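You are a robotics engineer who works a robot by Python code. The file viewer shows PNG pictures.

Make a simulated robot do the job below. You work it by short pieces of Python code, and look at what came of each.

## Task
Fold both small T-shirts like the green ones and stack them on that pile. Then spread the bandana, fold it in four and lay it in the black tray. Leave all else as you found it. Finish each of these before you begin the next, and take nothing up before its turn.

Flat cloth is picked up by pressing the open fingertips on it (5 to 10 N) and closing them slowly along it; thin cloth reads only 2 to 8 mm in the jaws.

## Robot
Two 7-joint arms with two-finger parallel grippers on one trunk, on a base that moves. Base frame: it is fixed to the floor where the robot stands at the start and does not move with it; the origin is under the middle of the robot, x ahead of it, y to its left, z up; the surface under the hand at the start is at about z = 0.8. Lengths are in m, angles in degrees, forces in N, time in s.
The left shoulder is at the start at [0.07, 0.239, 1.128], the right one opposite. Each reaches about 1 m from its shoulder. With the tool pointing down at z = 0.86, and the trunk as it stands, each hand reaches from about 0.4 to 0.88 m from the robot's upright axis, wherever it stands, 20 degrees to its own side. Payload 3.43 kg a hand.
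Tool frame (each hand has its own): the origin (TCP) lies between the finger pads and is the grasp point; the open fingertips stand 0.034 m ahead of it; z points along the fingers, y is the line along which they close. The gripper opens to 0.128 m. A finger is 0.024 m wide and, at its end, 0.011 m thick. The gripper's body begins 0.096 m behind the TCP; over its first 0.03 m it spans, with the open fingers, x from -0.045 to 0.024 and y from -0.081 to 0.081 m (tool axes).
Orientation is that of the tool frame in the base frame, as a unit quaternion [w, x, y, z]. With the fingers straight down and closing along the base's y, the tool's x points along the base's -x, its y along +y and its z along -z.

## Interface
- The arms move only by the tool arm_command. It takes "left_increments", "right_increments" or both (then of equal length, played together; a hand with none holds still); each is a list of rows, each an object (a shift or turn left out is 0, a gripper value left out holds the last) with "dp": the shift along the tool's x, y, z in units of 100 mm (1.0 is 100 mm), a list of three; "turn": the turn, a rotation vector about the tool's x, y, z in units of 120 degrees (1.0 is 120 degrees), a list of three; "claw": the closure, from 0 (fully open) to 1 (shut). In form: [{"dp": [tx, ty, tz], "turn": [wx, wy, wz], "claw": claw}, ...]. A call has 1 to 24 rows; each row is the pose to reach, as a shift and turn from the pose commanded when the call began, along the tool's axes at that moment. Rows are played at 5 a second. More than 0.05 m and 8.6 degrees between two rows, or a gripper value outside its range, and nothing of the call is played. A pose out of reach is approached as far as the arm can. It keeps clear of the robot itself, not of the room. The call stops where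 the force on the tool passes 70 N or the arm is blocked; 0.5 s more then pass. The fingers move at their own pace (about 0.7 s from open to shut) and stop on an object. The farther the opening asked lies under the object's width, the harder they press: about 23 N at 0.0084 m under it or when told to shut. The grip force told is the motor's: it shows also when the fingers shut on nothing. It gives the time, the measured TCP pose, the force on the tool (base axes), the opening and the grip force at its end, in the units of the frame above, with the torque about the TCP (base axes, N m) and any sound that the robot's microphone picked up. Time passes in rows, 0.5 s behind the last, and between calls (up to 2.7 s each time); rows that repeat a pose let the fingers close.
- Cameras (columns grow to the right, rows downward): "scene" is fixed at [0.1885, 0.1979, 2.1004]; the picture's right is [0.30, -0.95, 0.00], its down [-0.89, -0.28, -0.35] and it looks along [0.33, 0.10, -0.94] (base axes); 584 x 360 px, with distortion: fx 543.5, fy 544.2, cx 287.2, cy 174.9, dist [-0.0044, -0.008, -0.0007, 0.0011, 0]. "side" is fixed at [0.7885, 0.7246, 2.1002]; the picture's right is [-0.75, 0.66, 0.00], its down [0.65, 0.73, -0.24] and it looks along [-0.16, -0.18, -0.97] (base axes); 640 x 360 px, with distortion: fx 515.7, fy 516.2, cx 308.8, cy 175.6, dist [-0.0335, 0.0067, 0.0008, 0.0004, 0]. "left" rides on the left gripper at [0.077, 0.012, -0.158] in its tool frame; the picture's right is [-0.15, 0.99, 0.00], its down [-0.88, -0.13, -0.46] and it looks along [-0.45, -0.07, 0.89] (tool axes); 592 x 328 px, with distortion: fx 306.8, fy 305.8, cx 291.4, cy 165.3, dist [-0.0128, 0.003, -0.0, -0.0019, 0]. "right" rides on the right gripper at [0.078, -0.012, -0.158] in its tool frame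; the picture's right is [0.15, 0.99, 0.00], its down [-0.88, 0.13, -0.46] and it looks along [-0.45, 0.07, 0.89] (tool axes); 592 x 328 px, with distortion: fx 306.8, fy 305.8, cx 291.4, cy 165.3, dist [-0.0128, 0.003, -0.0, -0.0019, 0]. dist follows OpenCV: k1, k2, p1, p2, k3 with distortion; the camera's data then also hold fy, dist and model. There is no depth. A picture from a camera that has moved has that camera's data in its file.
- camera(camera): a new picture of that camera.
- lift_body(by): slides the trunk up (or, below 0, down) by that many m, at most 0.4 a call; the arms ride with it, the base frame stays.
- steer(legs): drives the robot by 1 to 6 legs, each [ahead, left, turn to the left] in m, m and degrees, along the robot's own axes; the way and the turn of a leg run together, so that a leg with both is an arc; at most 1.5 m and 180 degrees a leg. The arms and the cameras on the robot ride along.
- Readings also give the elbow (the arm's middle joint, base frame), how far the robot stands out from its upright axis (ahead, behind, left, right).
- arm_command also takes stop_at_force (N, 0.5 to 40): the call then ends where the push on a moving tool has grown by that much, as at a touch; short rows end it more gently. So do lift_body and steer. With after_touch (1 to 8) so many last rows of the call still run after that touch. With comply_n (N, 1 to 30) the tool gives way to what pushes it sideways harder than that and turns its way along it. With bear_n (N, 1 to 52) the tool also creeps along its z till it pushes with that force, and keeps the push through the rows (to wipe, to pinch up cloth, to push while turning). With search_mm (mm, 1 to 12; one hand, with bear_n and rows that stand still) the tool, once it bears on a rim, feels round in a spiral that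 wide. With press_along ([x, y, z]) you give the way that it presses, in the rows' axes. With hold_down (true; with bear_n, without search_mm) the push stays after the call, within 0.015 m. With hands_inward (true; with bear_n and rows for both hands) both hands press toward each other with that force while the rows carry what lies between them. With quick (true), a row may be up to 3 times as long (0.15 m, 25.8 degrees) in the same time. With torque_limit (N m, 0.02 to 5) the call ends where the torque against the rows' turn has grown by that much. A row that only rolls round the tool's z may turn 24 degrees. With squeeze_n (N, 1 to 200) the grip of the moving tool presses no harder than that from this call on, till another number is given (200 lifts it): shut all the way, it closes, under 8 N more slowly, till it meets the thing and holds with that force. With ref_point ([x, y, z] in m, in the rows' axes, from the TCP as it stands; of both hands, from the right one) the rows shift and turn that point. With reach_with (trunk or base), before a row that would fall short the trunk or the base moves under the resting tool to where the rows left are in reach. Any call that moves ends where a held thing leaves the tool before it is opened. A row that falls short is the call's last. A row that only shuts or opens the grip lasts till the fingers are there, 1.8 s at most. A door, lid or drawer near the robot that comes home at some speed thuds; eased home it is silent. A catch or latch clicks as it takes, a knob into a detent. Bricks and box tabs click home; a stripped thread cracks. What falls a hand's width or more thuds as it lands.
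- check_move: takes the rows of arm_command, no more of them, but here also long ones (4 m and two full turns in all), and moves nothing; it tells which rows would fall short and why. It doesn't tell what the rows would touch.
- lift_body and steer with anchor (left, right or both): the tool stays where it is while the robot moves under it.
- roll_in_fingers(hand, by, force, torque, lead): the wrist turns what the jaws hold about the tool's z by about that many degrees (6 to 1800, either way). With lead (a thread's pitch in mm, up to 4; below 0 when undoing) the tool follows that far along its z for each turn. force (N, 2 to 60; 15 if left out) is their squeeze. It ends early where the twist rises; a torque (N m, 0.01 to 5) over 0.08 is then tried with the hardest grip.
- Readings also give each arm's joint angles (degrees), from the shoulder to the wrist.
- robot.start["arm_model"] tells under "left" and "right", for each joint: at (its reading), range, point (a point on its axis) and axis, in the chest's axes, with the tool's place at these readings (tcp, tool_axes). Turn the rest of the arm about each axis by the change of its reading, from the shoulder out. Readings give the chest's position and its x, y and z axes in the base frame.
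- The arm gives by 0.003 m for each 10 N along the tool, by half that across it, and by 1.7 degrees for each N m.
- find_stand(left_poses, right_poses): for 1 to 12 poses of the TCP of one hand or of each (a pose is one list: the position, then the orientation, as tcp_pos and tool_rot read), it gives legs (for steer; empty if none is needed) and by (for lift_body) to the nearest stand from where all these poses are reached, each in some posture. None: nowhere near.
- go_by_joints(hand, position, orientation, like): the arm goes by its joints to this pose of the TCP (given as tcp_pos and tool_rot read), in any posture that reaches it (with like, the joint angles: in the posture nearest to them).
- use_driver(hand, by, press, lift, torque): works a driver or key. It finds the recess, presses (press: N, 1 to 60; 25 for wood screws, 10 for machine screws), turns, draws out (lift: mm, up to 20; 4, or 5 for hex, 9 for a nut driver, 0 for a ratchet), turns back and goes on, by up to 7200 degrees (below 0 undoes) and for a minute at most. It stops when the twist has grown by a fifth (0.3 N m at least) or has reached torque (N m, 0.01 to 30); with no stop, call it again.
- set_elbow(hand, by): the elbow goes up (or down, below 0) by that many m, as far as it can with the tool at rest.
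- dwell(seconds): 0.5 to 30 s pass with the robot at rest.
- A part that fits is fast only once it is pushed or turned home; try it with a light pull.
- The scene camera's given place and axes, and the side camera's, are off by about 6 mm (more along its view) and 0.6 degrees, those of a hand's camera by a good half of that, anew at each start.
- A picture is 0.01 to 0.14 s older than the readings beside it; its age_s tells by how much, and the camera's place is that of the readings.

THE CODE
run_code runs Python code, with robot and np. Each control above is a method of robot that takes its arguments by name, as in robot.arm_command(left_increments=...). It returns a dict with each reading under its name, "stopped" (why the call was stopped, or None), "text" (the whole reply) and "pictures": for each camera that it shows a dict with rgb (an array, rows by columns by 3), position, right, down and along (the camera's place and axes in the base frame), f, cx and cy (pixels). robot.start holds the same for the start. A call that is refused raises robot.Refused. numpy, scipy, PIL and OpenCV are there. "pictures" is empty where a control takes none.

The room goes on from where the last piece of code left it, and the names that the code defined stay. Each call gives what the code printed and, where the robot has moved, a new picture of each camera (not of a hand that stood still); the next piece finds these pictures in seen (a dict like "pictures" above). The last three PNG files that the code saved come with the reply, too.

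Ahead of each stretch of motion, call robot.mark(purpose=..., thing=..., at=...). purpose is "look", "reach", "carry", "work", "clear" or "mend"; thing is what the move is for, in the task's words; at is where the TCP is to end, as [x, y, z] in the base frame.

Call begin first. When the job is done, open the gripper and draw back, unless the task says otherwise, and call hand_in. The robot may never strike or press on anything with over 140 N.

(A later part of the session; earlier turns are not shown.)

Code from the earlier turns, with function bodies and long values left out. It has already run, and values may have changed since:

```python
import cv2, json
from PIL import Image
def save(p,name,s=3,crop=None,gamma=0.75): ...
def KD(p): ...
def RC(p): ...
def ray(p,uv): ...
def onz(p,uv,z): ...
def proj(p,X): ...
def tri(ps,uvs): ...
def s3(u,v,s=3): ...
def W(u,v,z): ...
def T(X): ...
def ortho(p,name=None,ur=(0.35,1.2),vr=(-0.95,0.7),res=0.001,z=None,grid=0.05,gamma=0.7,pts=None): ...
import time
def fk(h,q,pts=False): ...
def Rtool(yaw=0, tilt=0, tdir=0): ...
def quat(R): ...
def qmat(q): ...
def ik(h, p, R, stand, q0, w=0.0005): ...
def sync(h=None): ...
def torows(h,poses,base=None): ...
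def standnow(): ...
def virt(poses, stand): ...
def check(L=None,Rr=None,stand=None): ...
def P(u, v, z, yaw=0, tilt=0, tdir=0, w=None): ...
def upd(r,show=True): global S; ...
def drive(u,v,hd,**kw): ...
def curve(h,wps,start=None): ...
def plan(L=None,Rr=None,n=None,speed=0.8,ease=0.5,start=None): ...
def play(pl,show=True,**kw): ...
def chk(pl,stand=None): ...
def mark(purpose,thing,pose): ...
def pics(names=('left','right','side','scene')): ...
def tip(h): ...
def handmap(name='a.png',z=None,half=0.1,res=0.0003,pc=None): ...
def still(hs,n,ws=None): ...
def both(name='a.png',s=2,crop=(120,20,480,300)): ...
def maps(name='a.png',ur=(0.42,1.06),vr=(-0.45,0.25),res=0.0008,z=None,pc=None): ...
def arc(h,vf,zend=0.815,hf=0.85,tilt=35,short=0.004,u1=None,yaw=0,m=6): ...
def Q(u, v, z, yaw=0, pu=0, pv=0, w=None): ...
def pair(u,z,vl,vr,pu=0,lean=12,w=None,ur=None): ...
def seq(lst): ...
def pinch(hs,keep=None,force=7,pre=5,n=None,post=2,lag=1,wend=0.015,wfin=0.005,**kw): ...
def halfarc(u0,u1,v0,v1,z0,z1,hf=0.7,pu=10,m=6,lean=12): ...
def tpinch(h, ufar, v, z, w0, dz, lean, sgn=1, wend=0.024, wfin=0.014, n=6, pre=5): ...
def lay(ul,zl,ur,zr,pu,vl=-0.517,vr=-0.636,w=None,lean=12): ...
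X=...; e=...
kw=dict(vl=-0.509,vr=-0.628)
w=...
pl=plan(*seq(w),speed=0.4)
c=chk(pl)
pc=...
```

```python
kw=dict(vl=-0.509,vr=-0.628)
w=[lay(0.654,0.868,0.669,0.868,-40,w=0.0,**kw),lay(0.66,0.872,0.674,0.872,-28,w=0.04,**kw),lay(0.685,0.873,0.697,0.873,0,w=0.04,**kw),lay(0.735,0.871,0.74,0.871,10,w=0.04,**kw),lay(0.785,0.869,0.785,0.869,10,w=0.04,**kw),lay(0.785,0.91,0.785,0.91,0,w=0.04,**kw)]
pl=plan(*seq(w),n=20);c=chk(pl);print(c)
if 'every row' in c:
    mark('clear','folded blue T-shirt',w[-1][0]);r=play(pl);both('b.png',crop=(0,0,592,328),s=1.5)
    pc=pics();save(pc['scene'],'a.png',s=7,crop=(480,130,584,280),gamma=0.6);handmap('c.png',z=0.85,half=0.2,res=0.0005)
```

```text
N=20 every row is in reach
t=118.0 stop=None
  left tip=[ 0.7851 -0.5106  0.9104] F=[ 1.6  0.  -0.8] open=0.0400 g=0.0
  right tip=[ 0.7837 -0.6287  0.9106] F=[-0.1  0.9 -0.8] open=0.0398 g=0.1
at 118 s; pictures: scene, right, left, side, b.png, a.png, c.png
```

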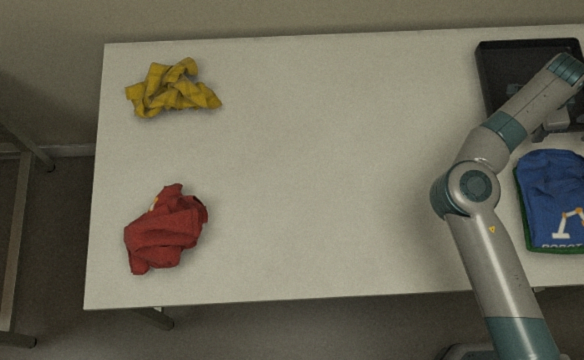

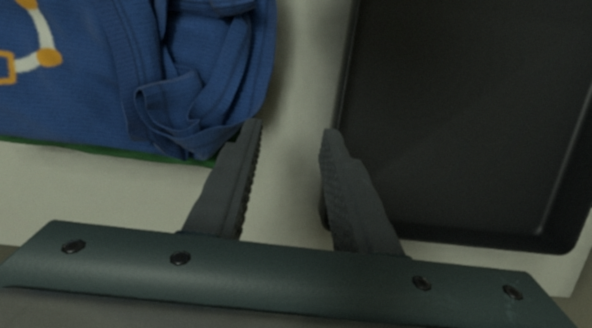

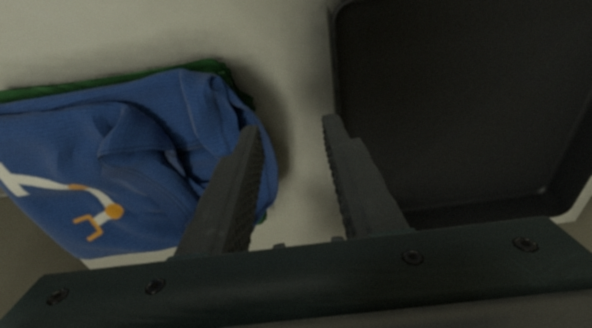

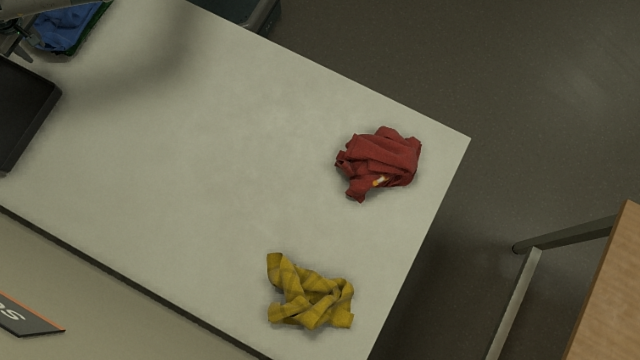

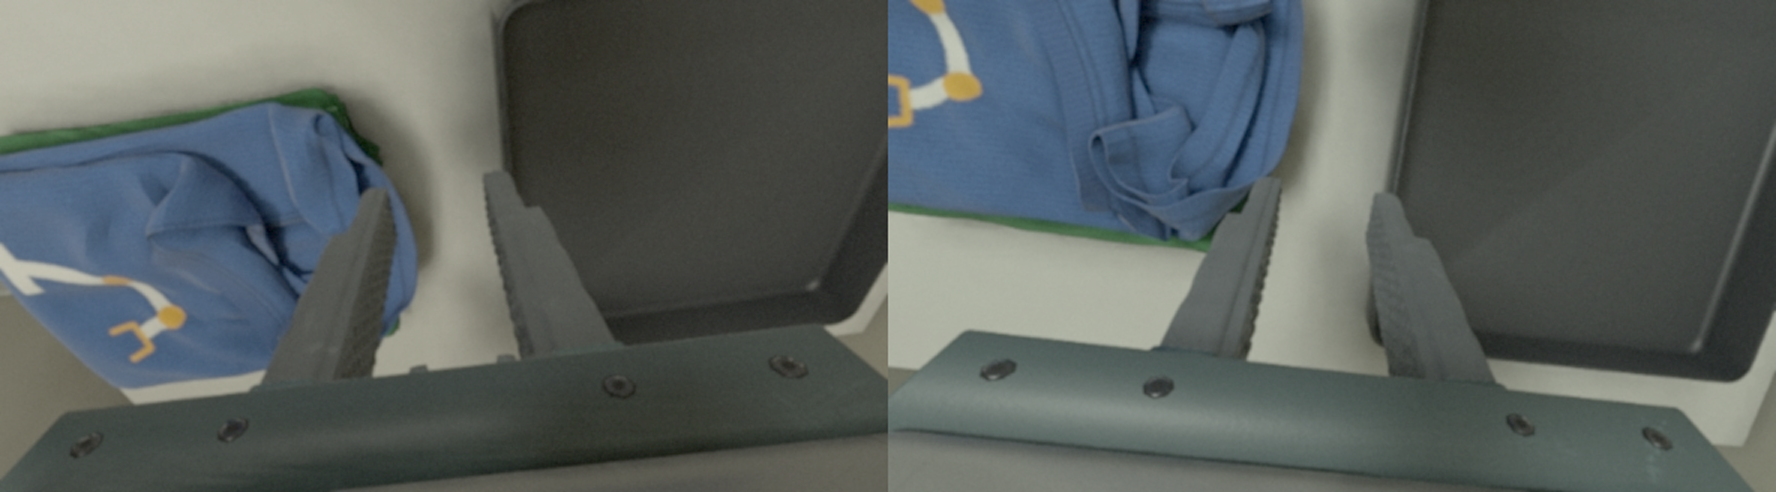

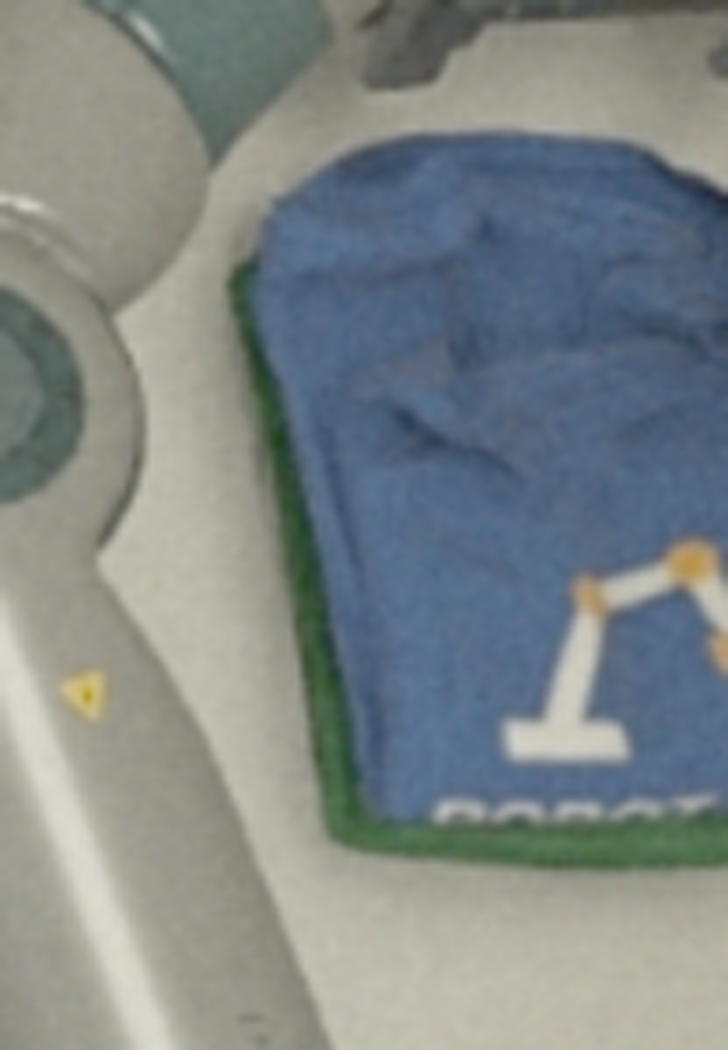

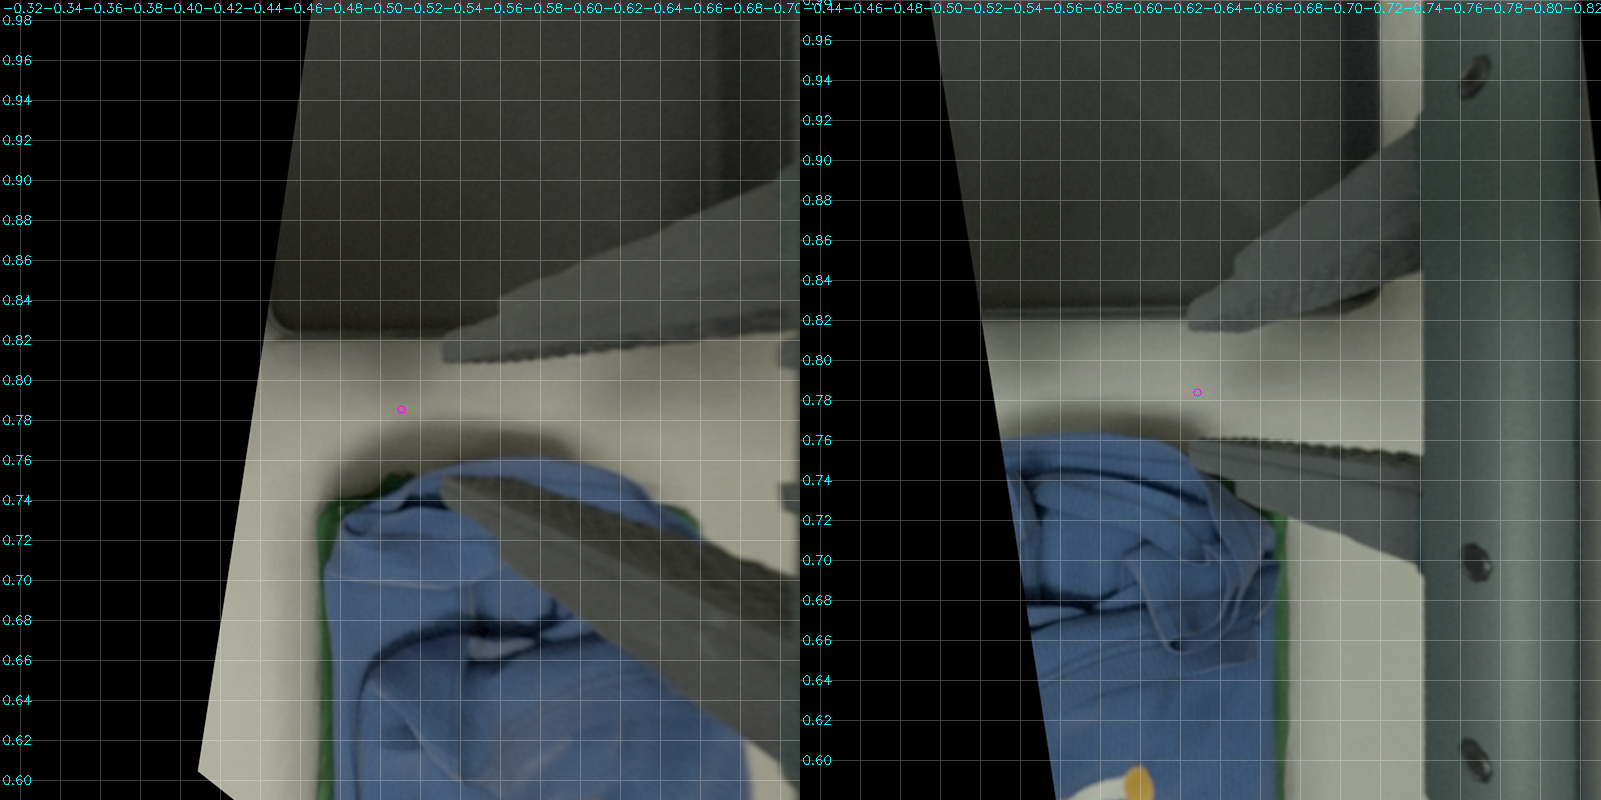

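```python
save(pc['left'],'a.png',s=5,crop=(0,40,300,280),gamma=0.5)
save(pc['right'],'b.png',s=5,crop=(0,0,300,200),gamma=0.5)
save(pc['side'],'c.png',s=10,crop=(0,0,130,70),gamma=0.5)
```

```text
at 118 s; pictures: a.png, b.png, c.png
```

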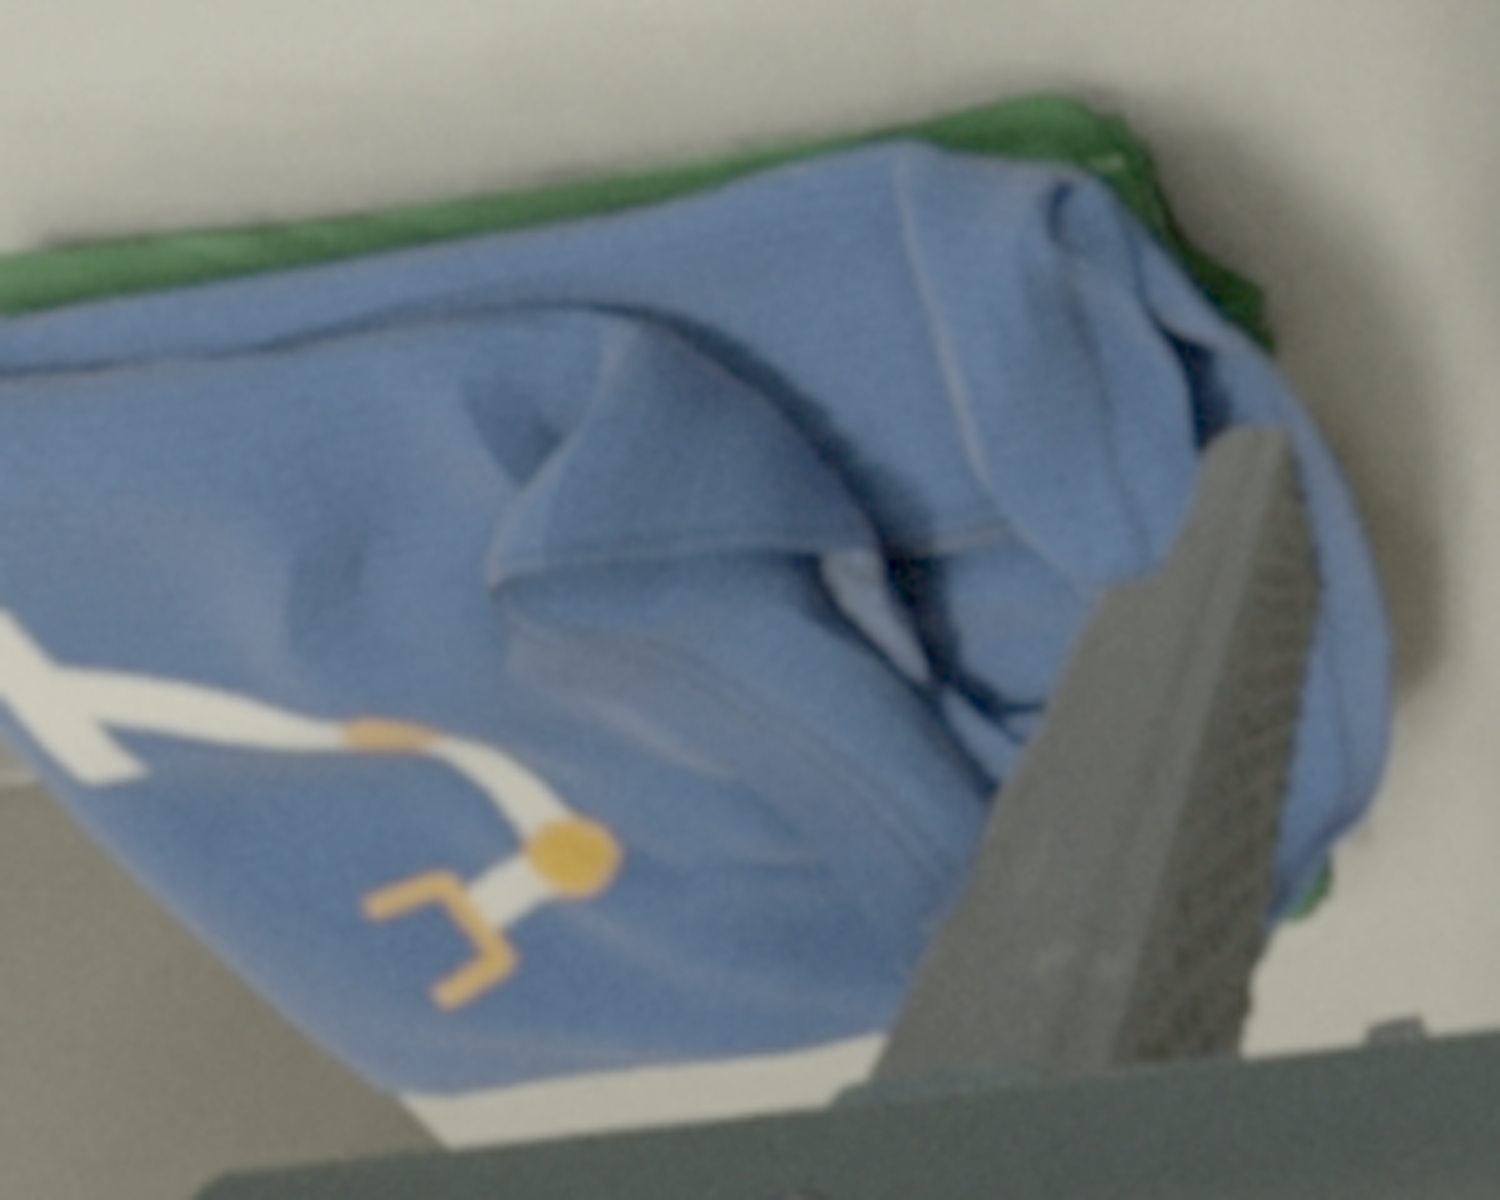

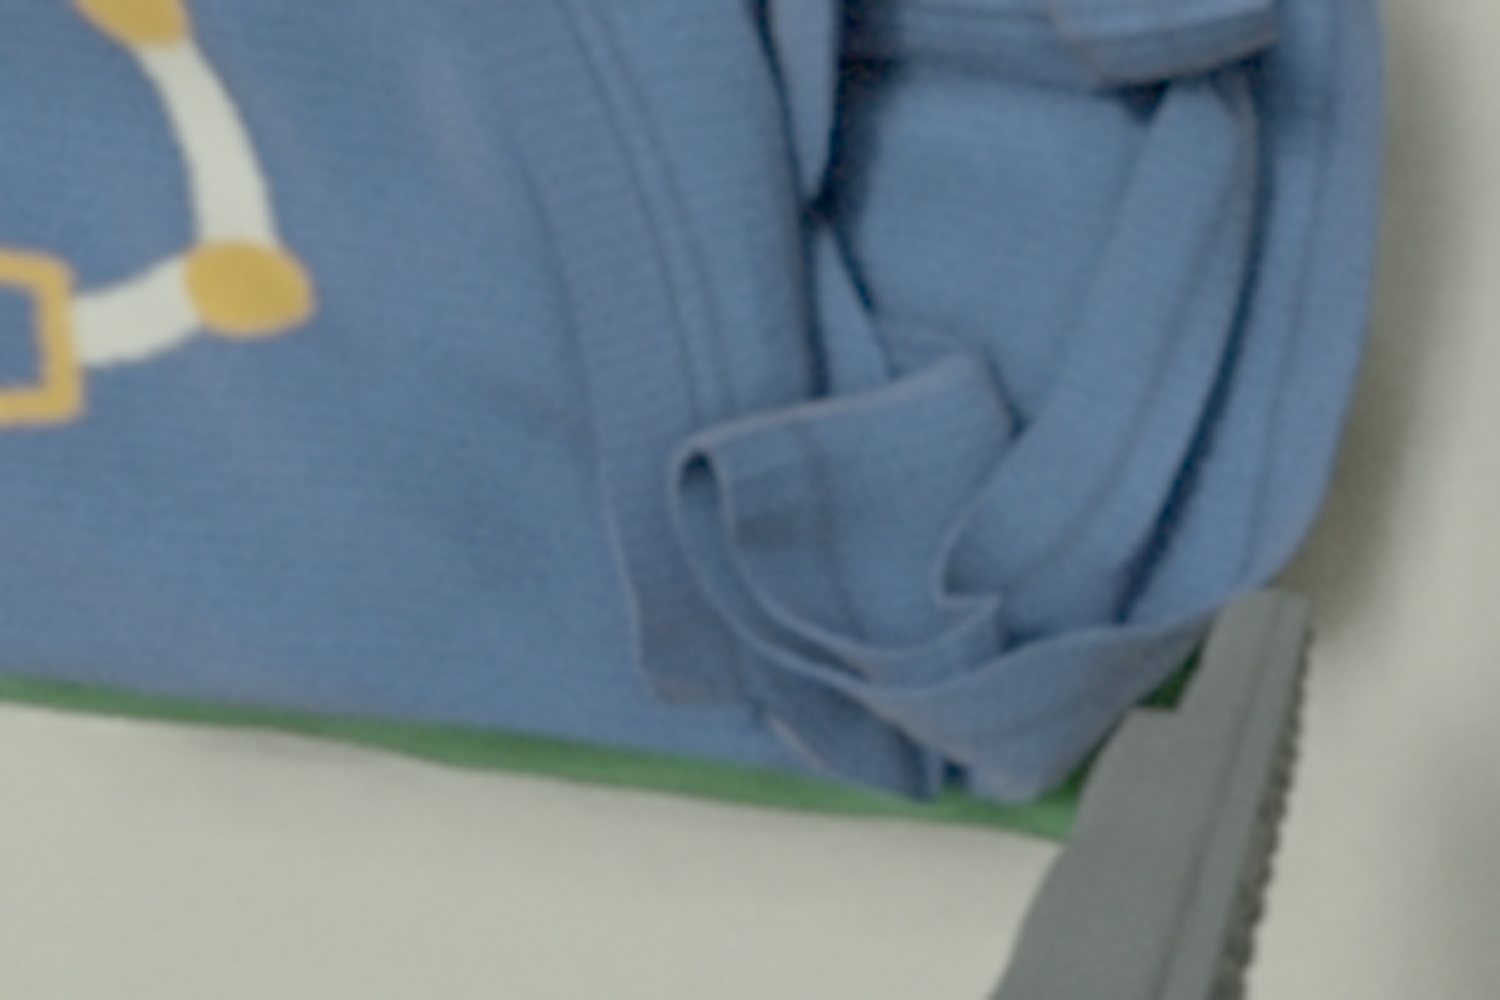

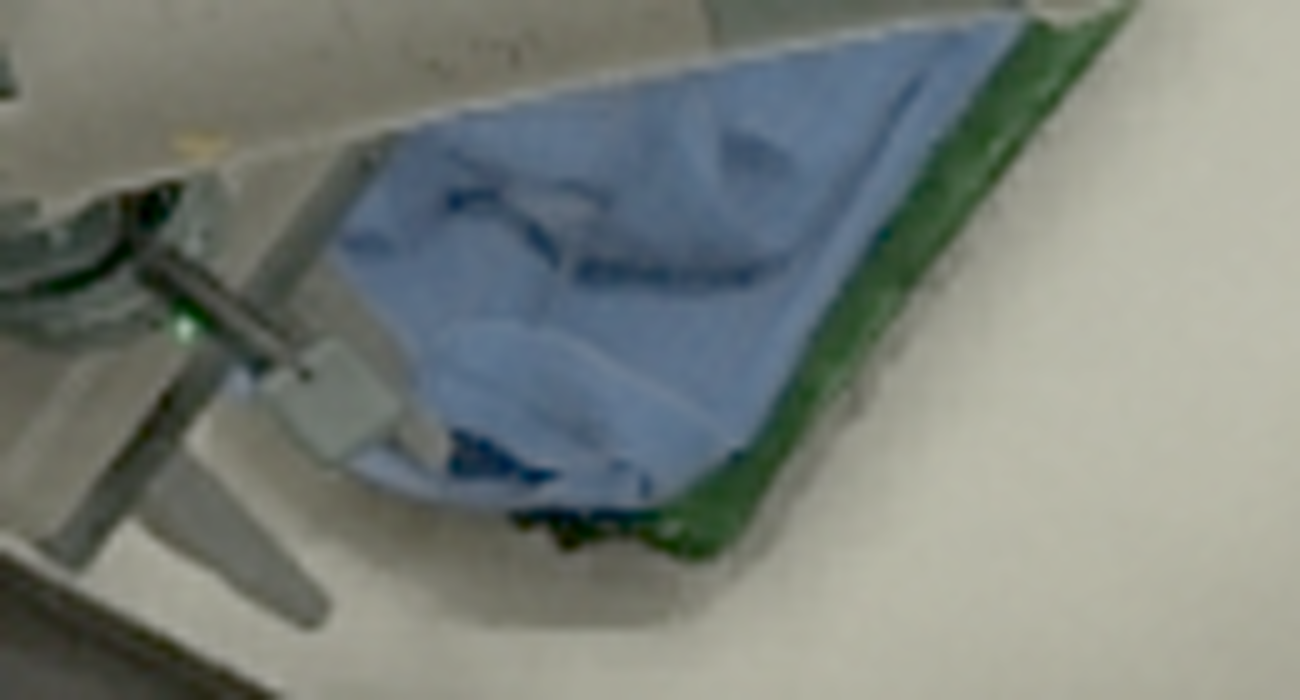

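```python
def t2(n1,a,n2,b,pc_=None):
    q=pc_ or pc;X,e=tri([q[n1],q[n2]],[np.array(a,float),np.array(b,float)]);return T(X),e
print('dot2',t2('left',(114.6,210.6),'right',(49.3,57.2)))
print('dot2',t2('left',(114.6,210.6),'scene',(480+693/7-.4,130+562/7-.4)))
print('dot1',t2('left',(76.6,186.6),'scene',(480+589/7-.4,130+596/7-.4)))
print('dot1',t2('left',(76.6,186.6),'right',(28,2)))
print('base',t2('left',(29,194),'scene',(480+628/7-.4,130+742/7-.4)))
print('claw',t2('left',(102,231.6),'right',(14,81)))
print('peak',t2('left',(98,157),'scene',(480+355/7-.4,130+388/7-.4)), t2('left',(98,157),'side',(56,19)))
print('hairpin',t2('left',(186,178),'right',(163.6,42)))
print('flapcorner',t2('left',(216,156),'right',(220,15)))
for nm,uv in [('neckR',(130,137)),('hemtop',(138,89)),('collar mid',(110,45))]:
    print(nm,[T(onz(pc['right'],uv,z))[0] for z in (0.855,0.87,0.885)])
for nm,uv in [('peak',(98,157)),('necktipL',(102,175)),('corner',(126,103))]:
    print(nm,[T(onz(pc['left'],uv,z))[0] for z in (0.855,0.87,0.885)])
```

```text
dot2 (array([ 0.5938, -0.5983,  0.8631]), [array([ 2.4, -0.8]), array([-3.8, -1.2])])
dot2 (array([ 0.5861, -0.5984,  0.8567]), [array([-2. , -4.4]), array([ 2.1, -0.9])])
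dot1 (array([ 0.5738, -0.5566,  0.8629]), [array([-1.9, -4.7]), array([ 2. , -0.6])])
dot1 (array([ 0.5785, -0.5609,  0.8635]), [array([ 5.2, -1.5]), array([-7.6, -3.1])])
base (array([ 0.5232, -0.5588,  0.8614]), [array([-1.9, -4.5]), array([ 2.1, -0.6])])
claw (array([ 0.5718, -0.6192,  0.8698]), [array([ 2.4, -0.9]), array([-4., -1.])])
peak (array([ 0.6437, -0.4908,  0.897 ]), [array([ -9. , -24.7]), array([ 8. , -2.2])]) (array([ 0.6815, -0.48  ,  0.9488]), [array([-0.1,  0.4]), array([0. , 0.1])])
hairpin (array([ 0.6759, -0.5743,  0.8566]), [array([ 2.5, -0.5]), array([-3.2, -1.2])])
flapcorner (array([ 0.7165, -0.5491,  0.8636]), [array([ 5.2, -0.6]), array([-6. , -2.5])])
neckR [array([ 0.6532, -0.6542,  0.855 ]), array([ 0.6601, -0.6505,  0.87  ]), array([ 0.6669, -0.6469,  0.885 ])]
hemtop [array([ 0.659 , -0.6136,  0.855 ]), array([ 0.6655, -0.6123,  0.87  ]), array([ 0.6721, -0.6111,  0.885 ])]
collar mid [array([ 0.637, -0.583,  0.855]), array([ 0.6448, -0.5835,  0.87  ]), array([ 0.6526, -0.584 ,  0.885 ])]
peak [array([ 0.6035, -0.538 ,  0.855 ]), array([ 0.616 , -0.5287,  0.87  ]), array([ 0.6285, -0.5194,  0.885 ])]
necktipL [array([ 0.5959, -0.5585,  0.855 ]), array([ 0.6089, -0.5479,  0.87  ]), array([ 0.6219, -0.5372,  0.885 ])]
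corner [array([ 0.6536, -0.4912,  0.855 ]), array([ 0.6628, -0.485 ,  0.87  ]), array([ 0.6721, -0.4787,  0.885 ])]
at 118 s; pictures: none, as the robot has not moved
```

```python
def lr(ul,vl,zl,ur,vr,zr,pu=0,w=None,ll=9,lr_=12): return Q(ul,vl,zl,-90,pu,-ll,w),Q(ur,vr,zr,-90,pu,lr_,w)
w=[lr(0.66,-0.52,0.925,0.68,-0.636,0.925,w=0.002),lr(0.585,-0.527,0.89,0.612,-0.642,0.89,w=0.002),lr(0.588,-0.527,0.863,0.618,-0.642,0.861),lr(0.66,-0.526,0.862,0.675,-0.642,0.861),lr(0.72,-0.522,0.861,0.725,-0.642,0.860),lr(0.775,-0.52,0.859,0.775,-0.642,0.858),lr(0.78,-0.515,0.90,0.78,-0.64,0.90)]
pl=plan(*seq(w),n=24);c=chk(pl);print(c)
if 'every row' in c:
    mark('mend','folded blue T-shirt',w[-1][0]);r=play(pl);both('b.png',crop=(0,0,592,328),s=1.5)
    pc=pics();save(pc['scene'],'a.png',s=7,crop=(480,130,584,280),gamma=0.6);handmap('c.png',z=0.85,half=0.2,res=0.0005)
```

```text
N=24 every row is in reach
t=123.4 stop=None
  left tip=[ 0.7799 -0.5162  0.9007] F=[ 2.  -0.6 -0.9] open=0.0000 g=17.7
  right tip=[ 0.7791 -0.6408  0.9003] F=[-0.2  0.3 -0.6] open=0.0000 g=17.5
at 123 s; pictures: scene, right, left, side, b.png, a.png, c.png
```

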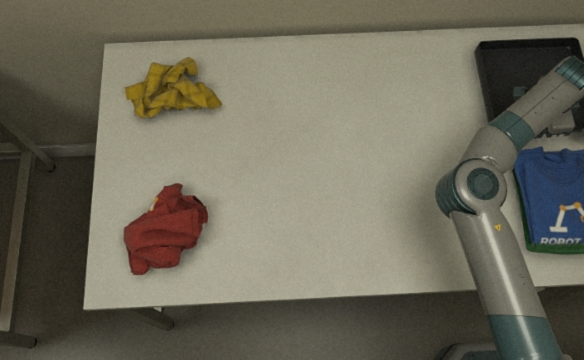

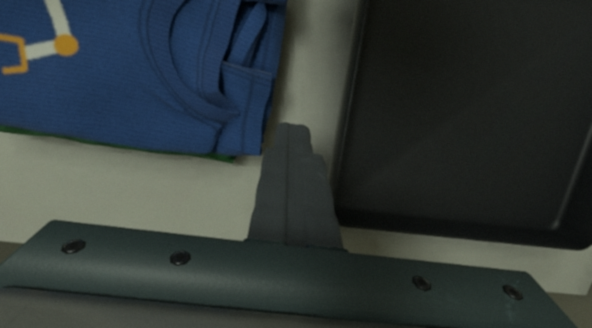

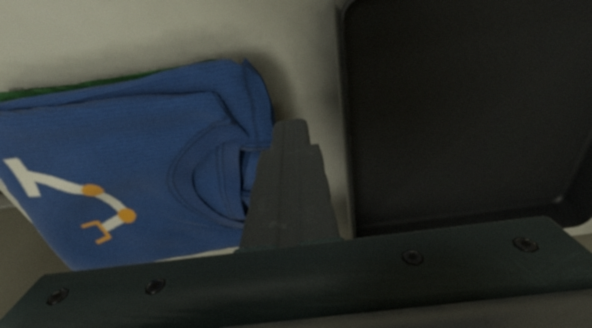

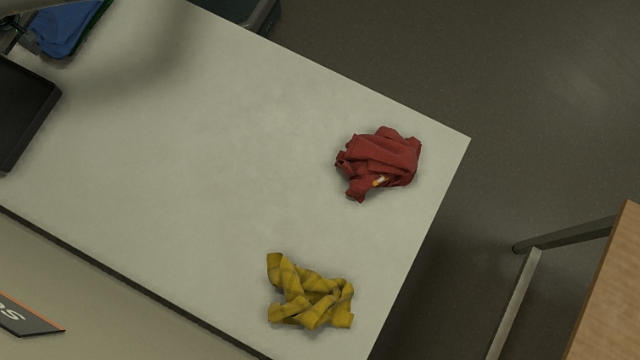

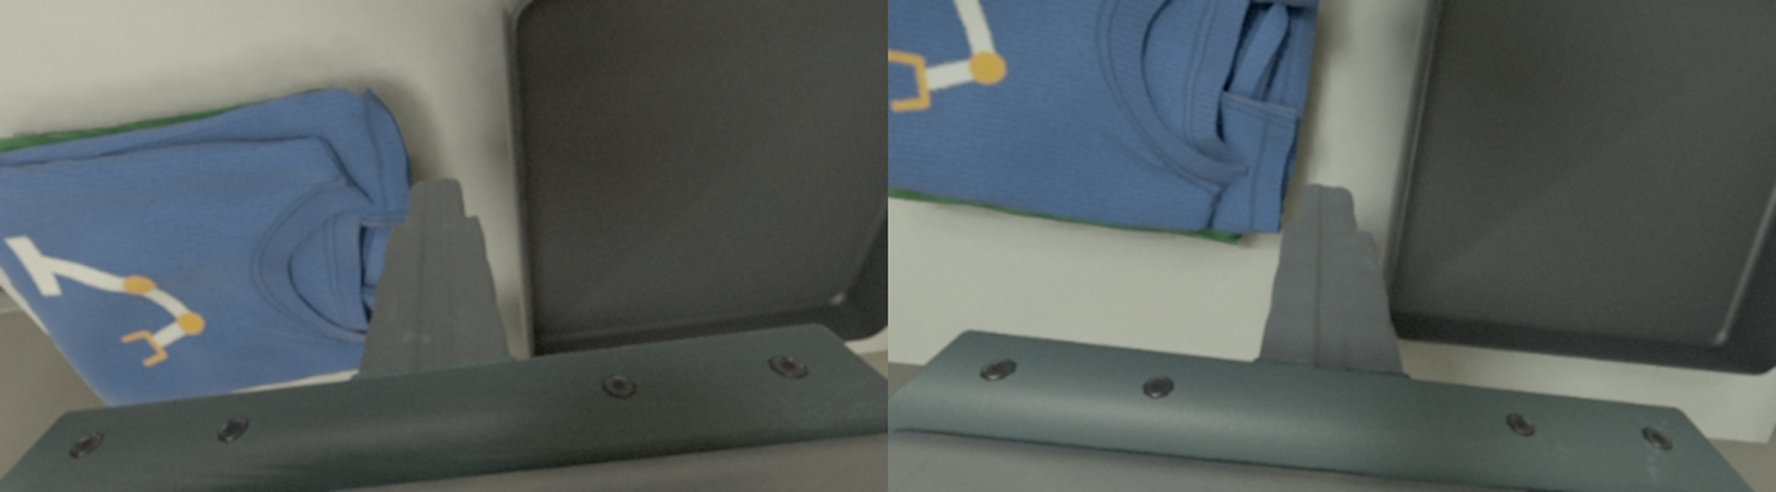

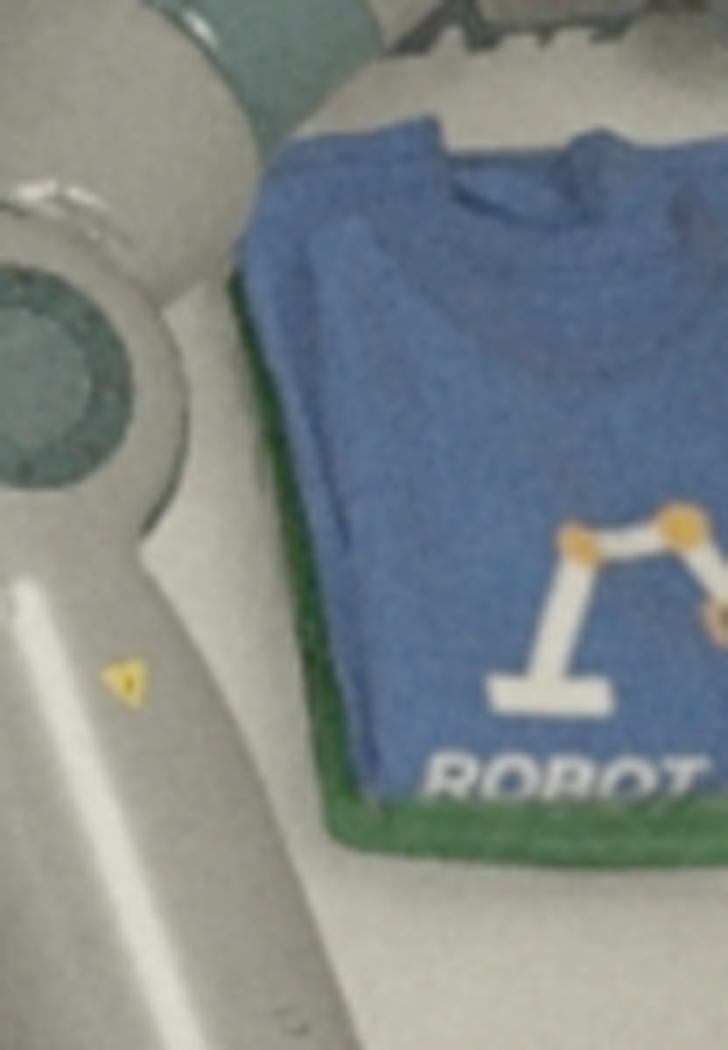

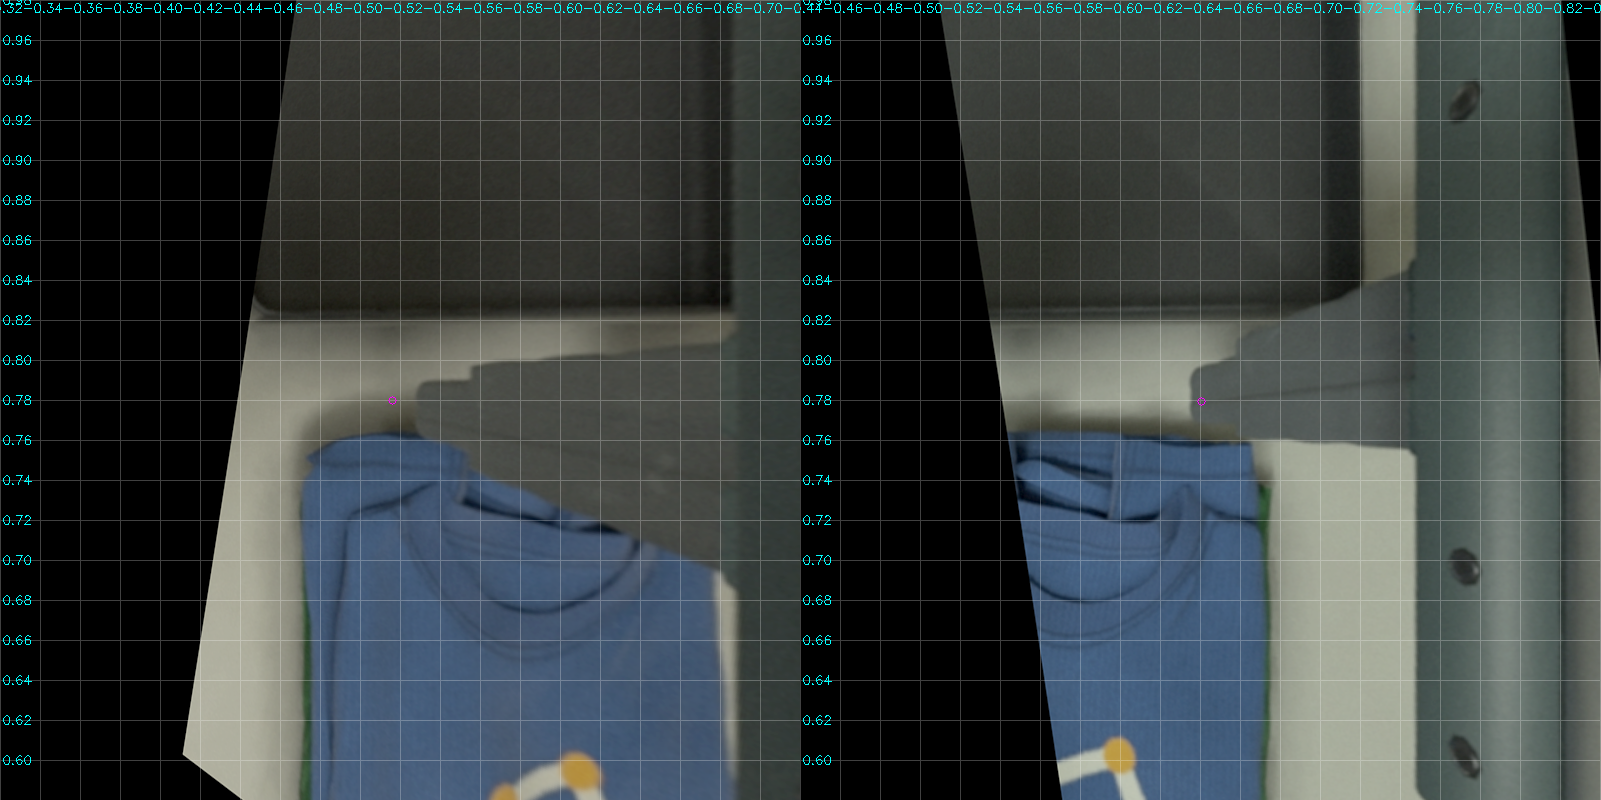

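```python
BLUE_DONE=pc
goal=Q(0.60,0.37,0.99,0,0,0,w=0.06)
mark('reach','red T-shirt',goal)
r=drive(0.11,-0.08,0)
La=[Q(0.72,0.2,0.97,-45,0,-4,w=0.05),goal];Ra=[Q(0.72,-0.12,0.97,-45,0,10,w=0.05),Q(0.62,-0.08,1.0,0,0,20,w=0.06)]
pl=plan(La,Ra);c=chk(pl);print(c)
if 'every row' in c:
    r=play(pl);pc=pics();save(pc['left'],'a.png',s=3,gamma=0.5);save(pc['right'],'b.png',s=3,gamma=0.5)
```

```text
t=126.5 stop=None
  left tip=[ 0.826  -0.0228  0.9007] F=[ 1.6  0.1 -0.4] open=0.0000 g=18.2
  right tip=[ 0.8245 -0.1472  0.9004] F=[0.1 0.9 0.2] open=0.0000 g=18.5
stand [ 0.103 -0.079 -0.3    1.136]
N=15 every row is in reach
t=130.9 stop=None
  left tip=[0.5994 0.3713 0.9888] F=[ 2.  -0.  -0.8] open=0.0599 g=0.1
  right tip=[ 0.6201 -0.0789  1.0002] F=[ 0.7  0.7 -0.1] open=0.0599 g=0.0
at 131 s; pictures: scene, right, left, side, a.png, b.png
```

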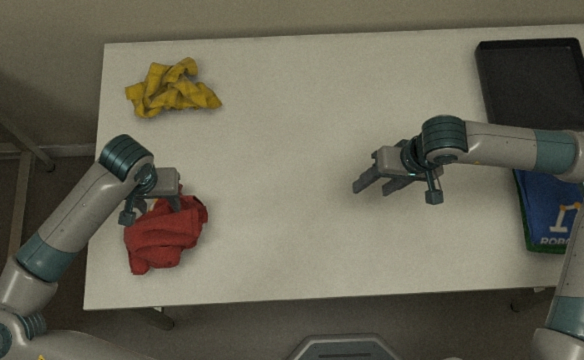

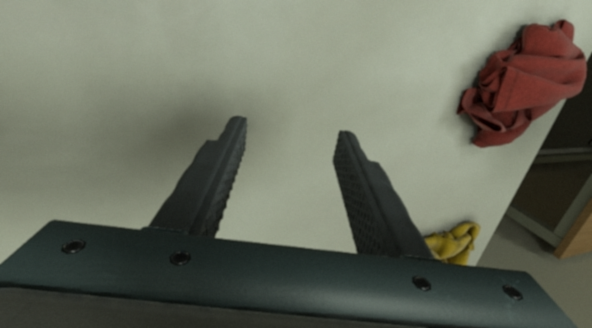

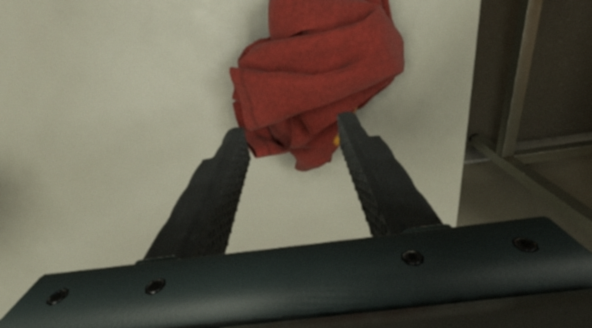

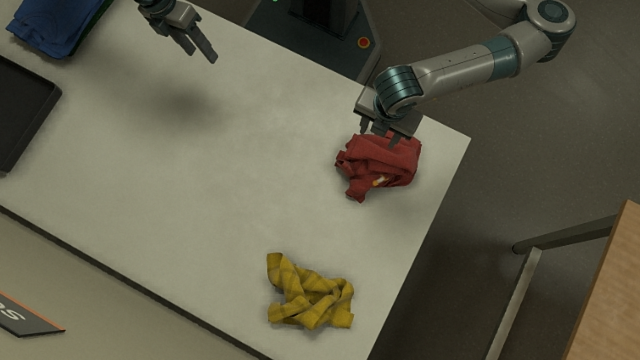

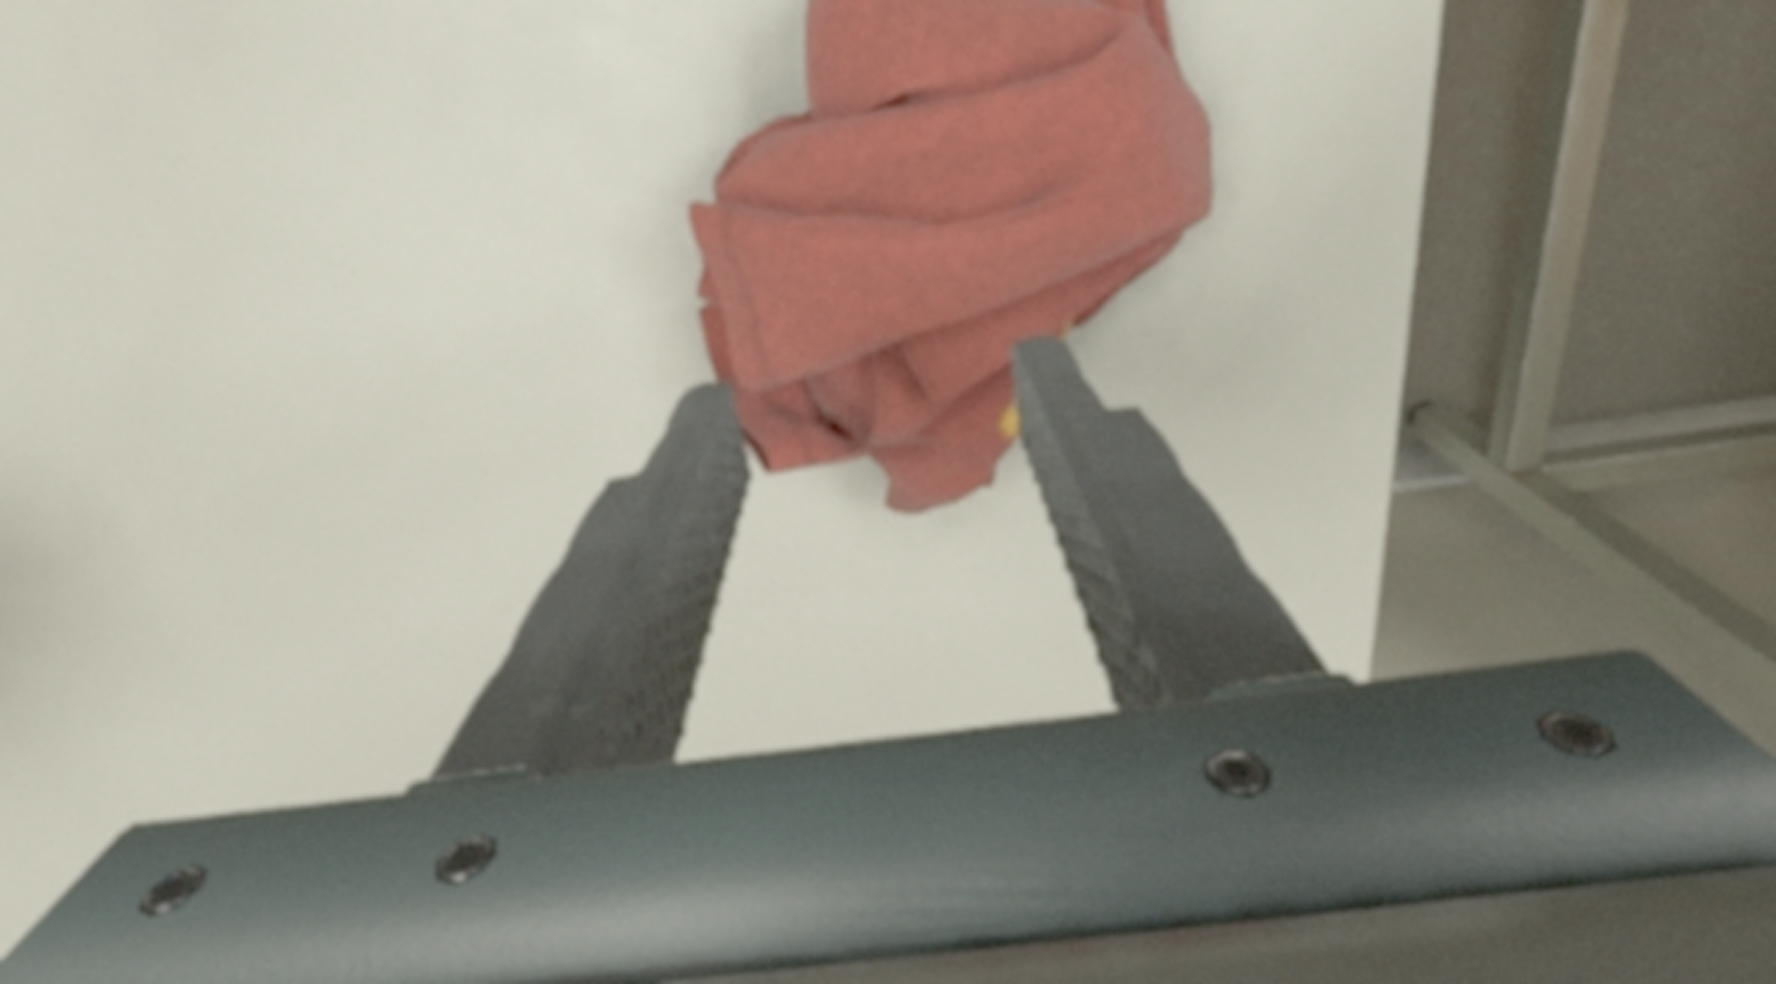

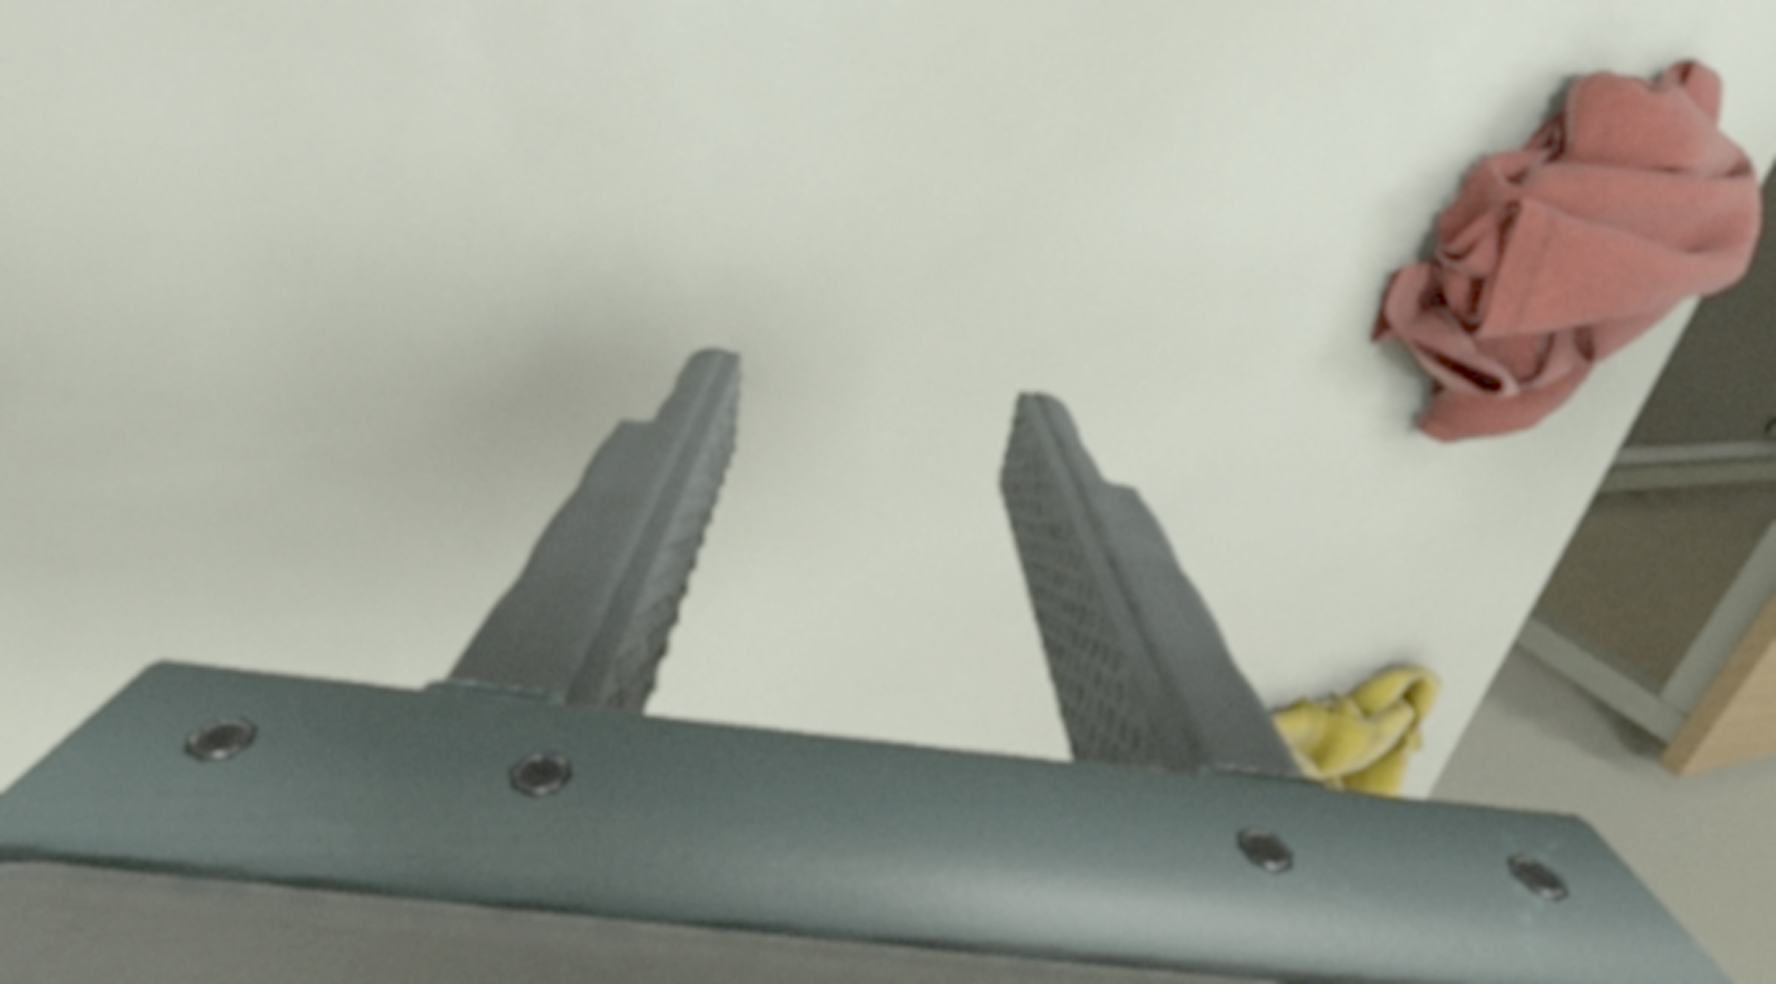

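```python
LOG=[]
def pics(names=('left','right','side','scene'),n=1):
    out={}
    for k in names:
        ps=[robot.camera(camera=k)['pictures'][k] for _ in range(n)]
        p=dict(ps[-1]);p['rgb']=np.mean([q['rgb'] for q in ps],axis=0).round().astype(np.uint8);out[k]=p
    LOG.append(out);return out
def enh(p,crop,s,name=None,ch=0):
    im=(p['rgb'] if isinstance(p,dict) else p)[crop[1]:crop[3],crop[0]:crop[2]].astype(np.float32)
    im=cv2.resize(im,None,fx=s,fy=s,interpolation=cv2.INTER_CUBIC)
    b=cv2.GaussianBlur(im,(0,0),s*1.5);im=im+1.2*(im-b)
    im=(255*np.clip(im/170.,0,1)**0.8).astype(np.uint8)
    for x in range(-(-crop[0]//20)*20,crop[2],20):
        c=int((x+.5-crop[0])*s);cv2.line(im,(c,0),(c,8),(0,255,255),1);cv2.putText(im,str(x),(c-12,20),0,0.4,(0,90,255),1)
    for y in range(-(-crop[1]//20)*20,crop[3],20):
        c=int((y+.5-crop[1])*s);cv2.line(im,(0,c),(8,c),(0,255,255),1);cv2.putText(im,str(y),(10,c+4),0,0.4,(0,90,255),1)
    if name: Image.fromarray(im).save(name)
    return im
t0=time.time();pc=pics(n=6);print(time.time()-t0)
enh(pc['left'],(210,0,420,190),6,'a.png');enh(pc['right'],(440,10,592,160),7,'b.png');enh(pc['side'],(320,110,440,215),9,'c.png')
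```

```text
8.317980766296387
at 131 s; pictures: a.png, b.png, c.png
```

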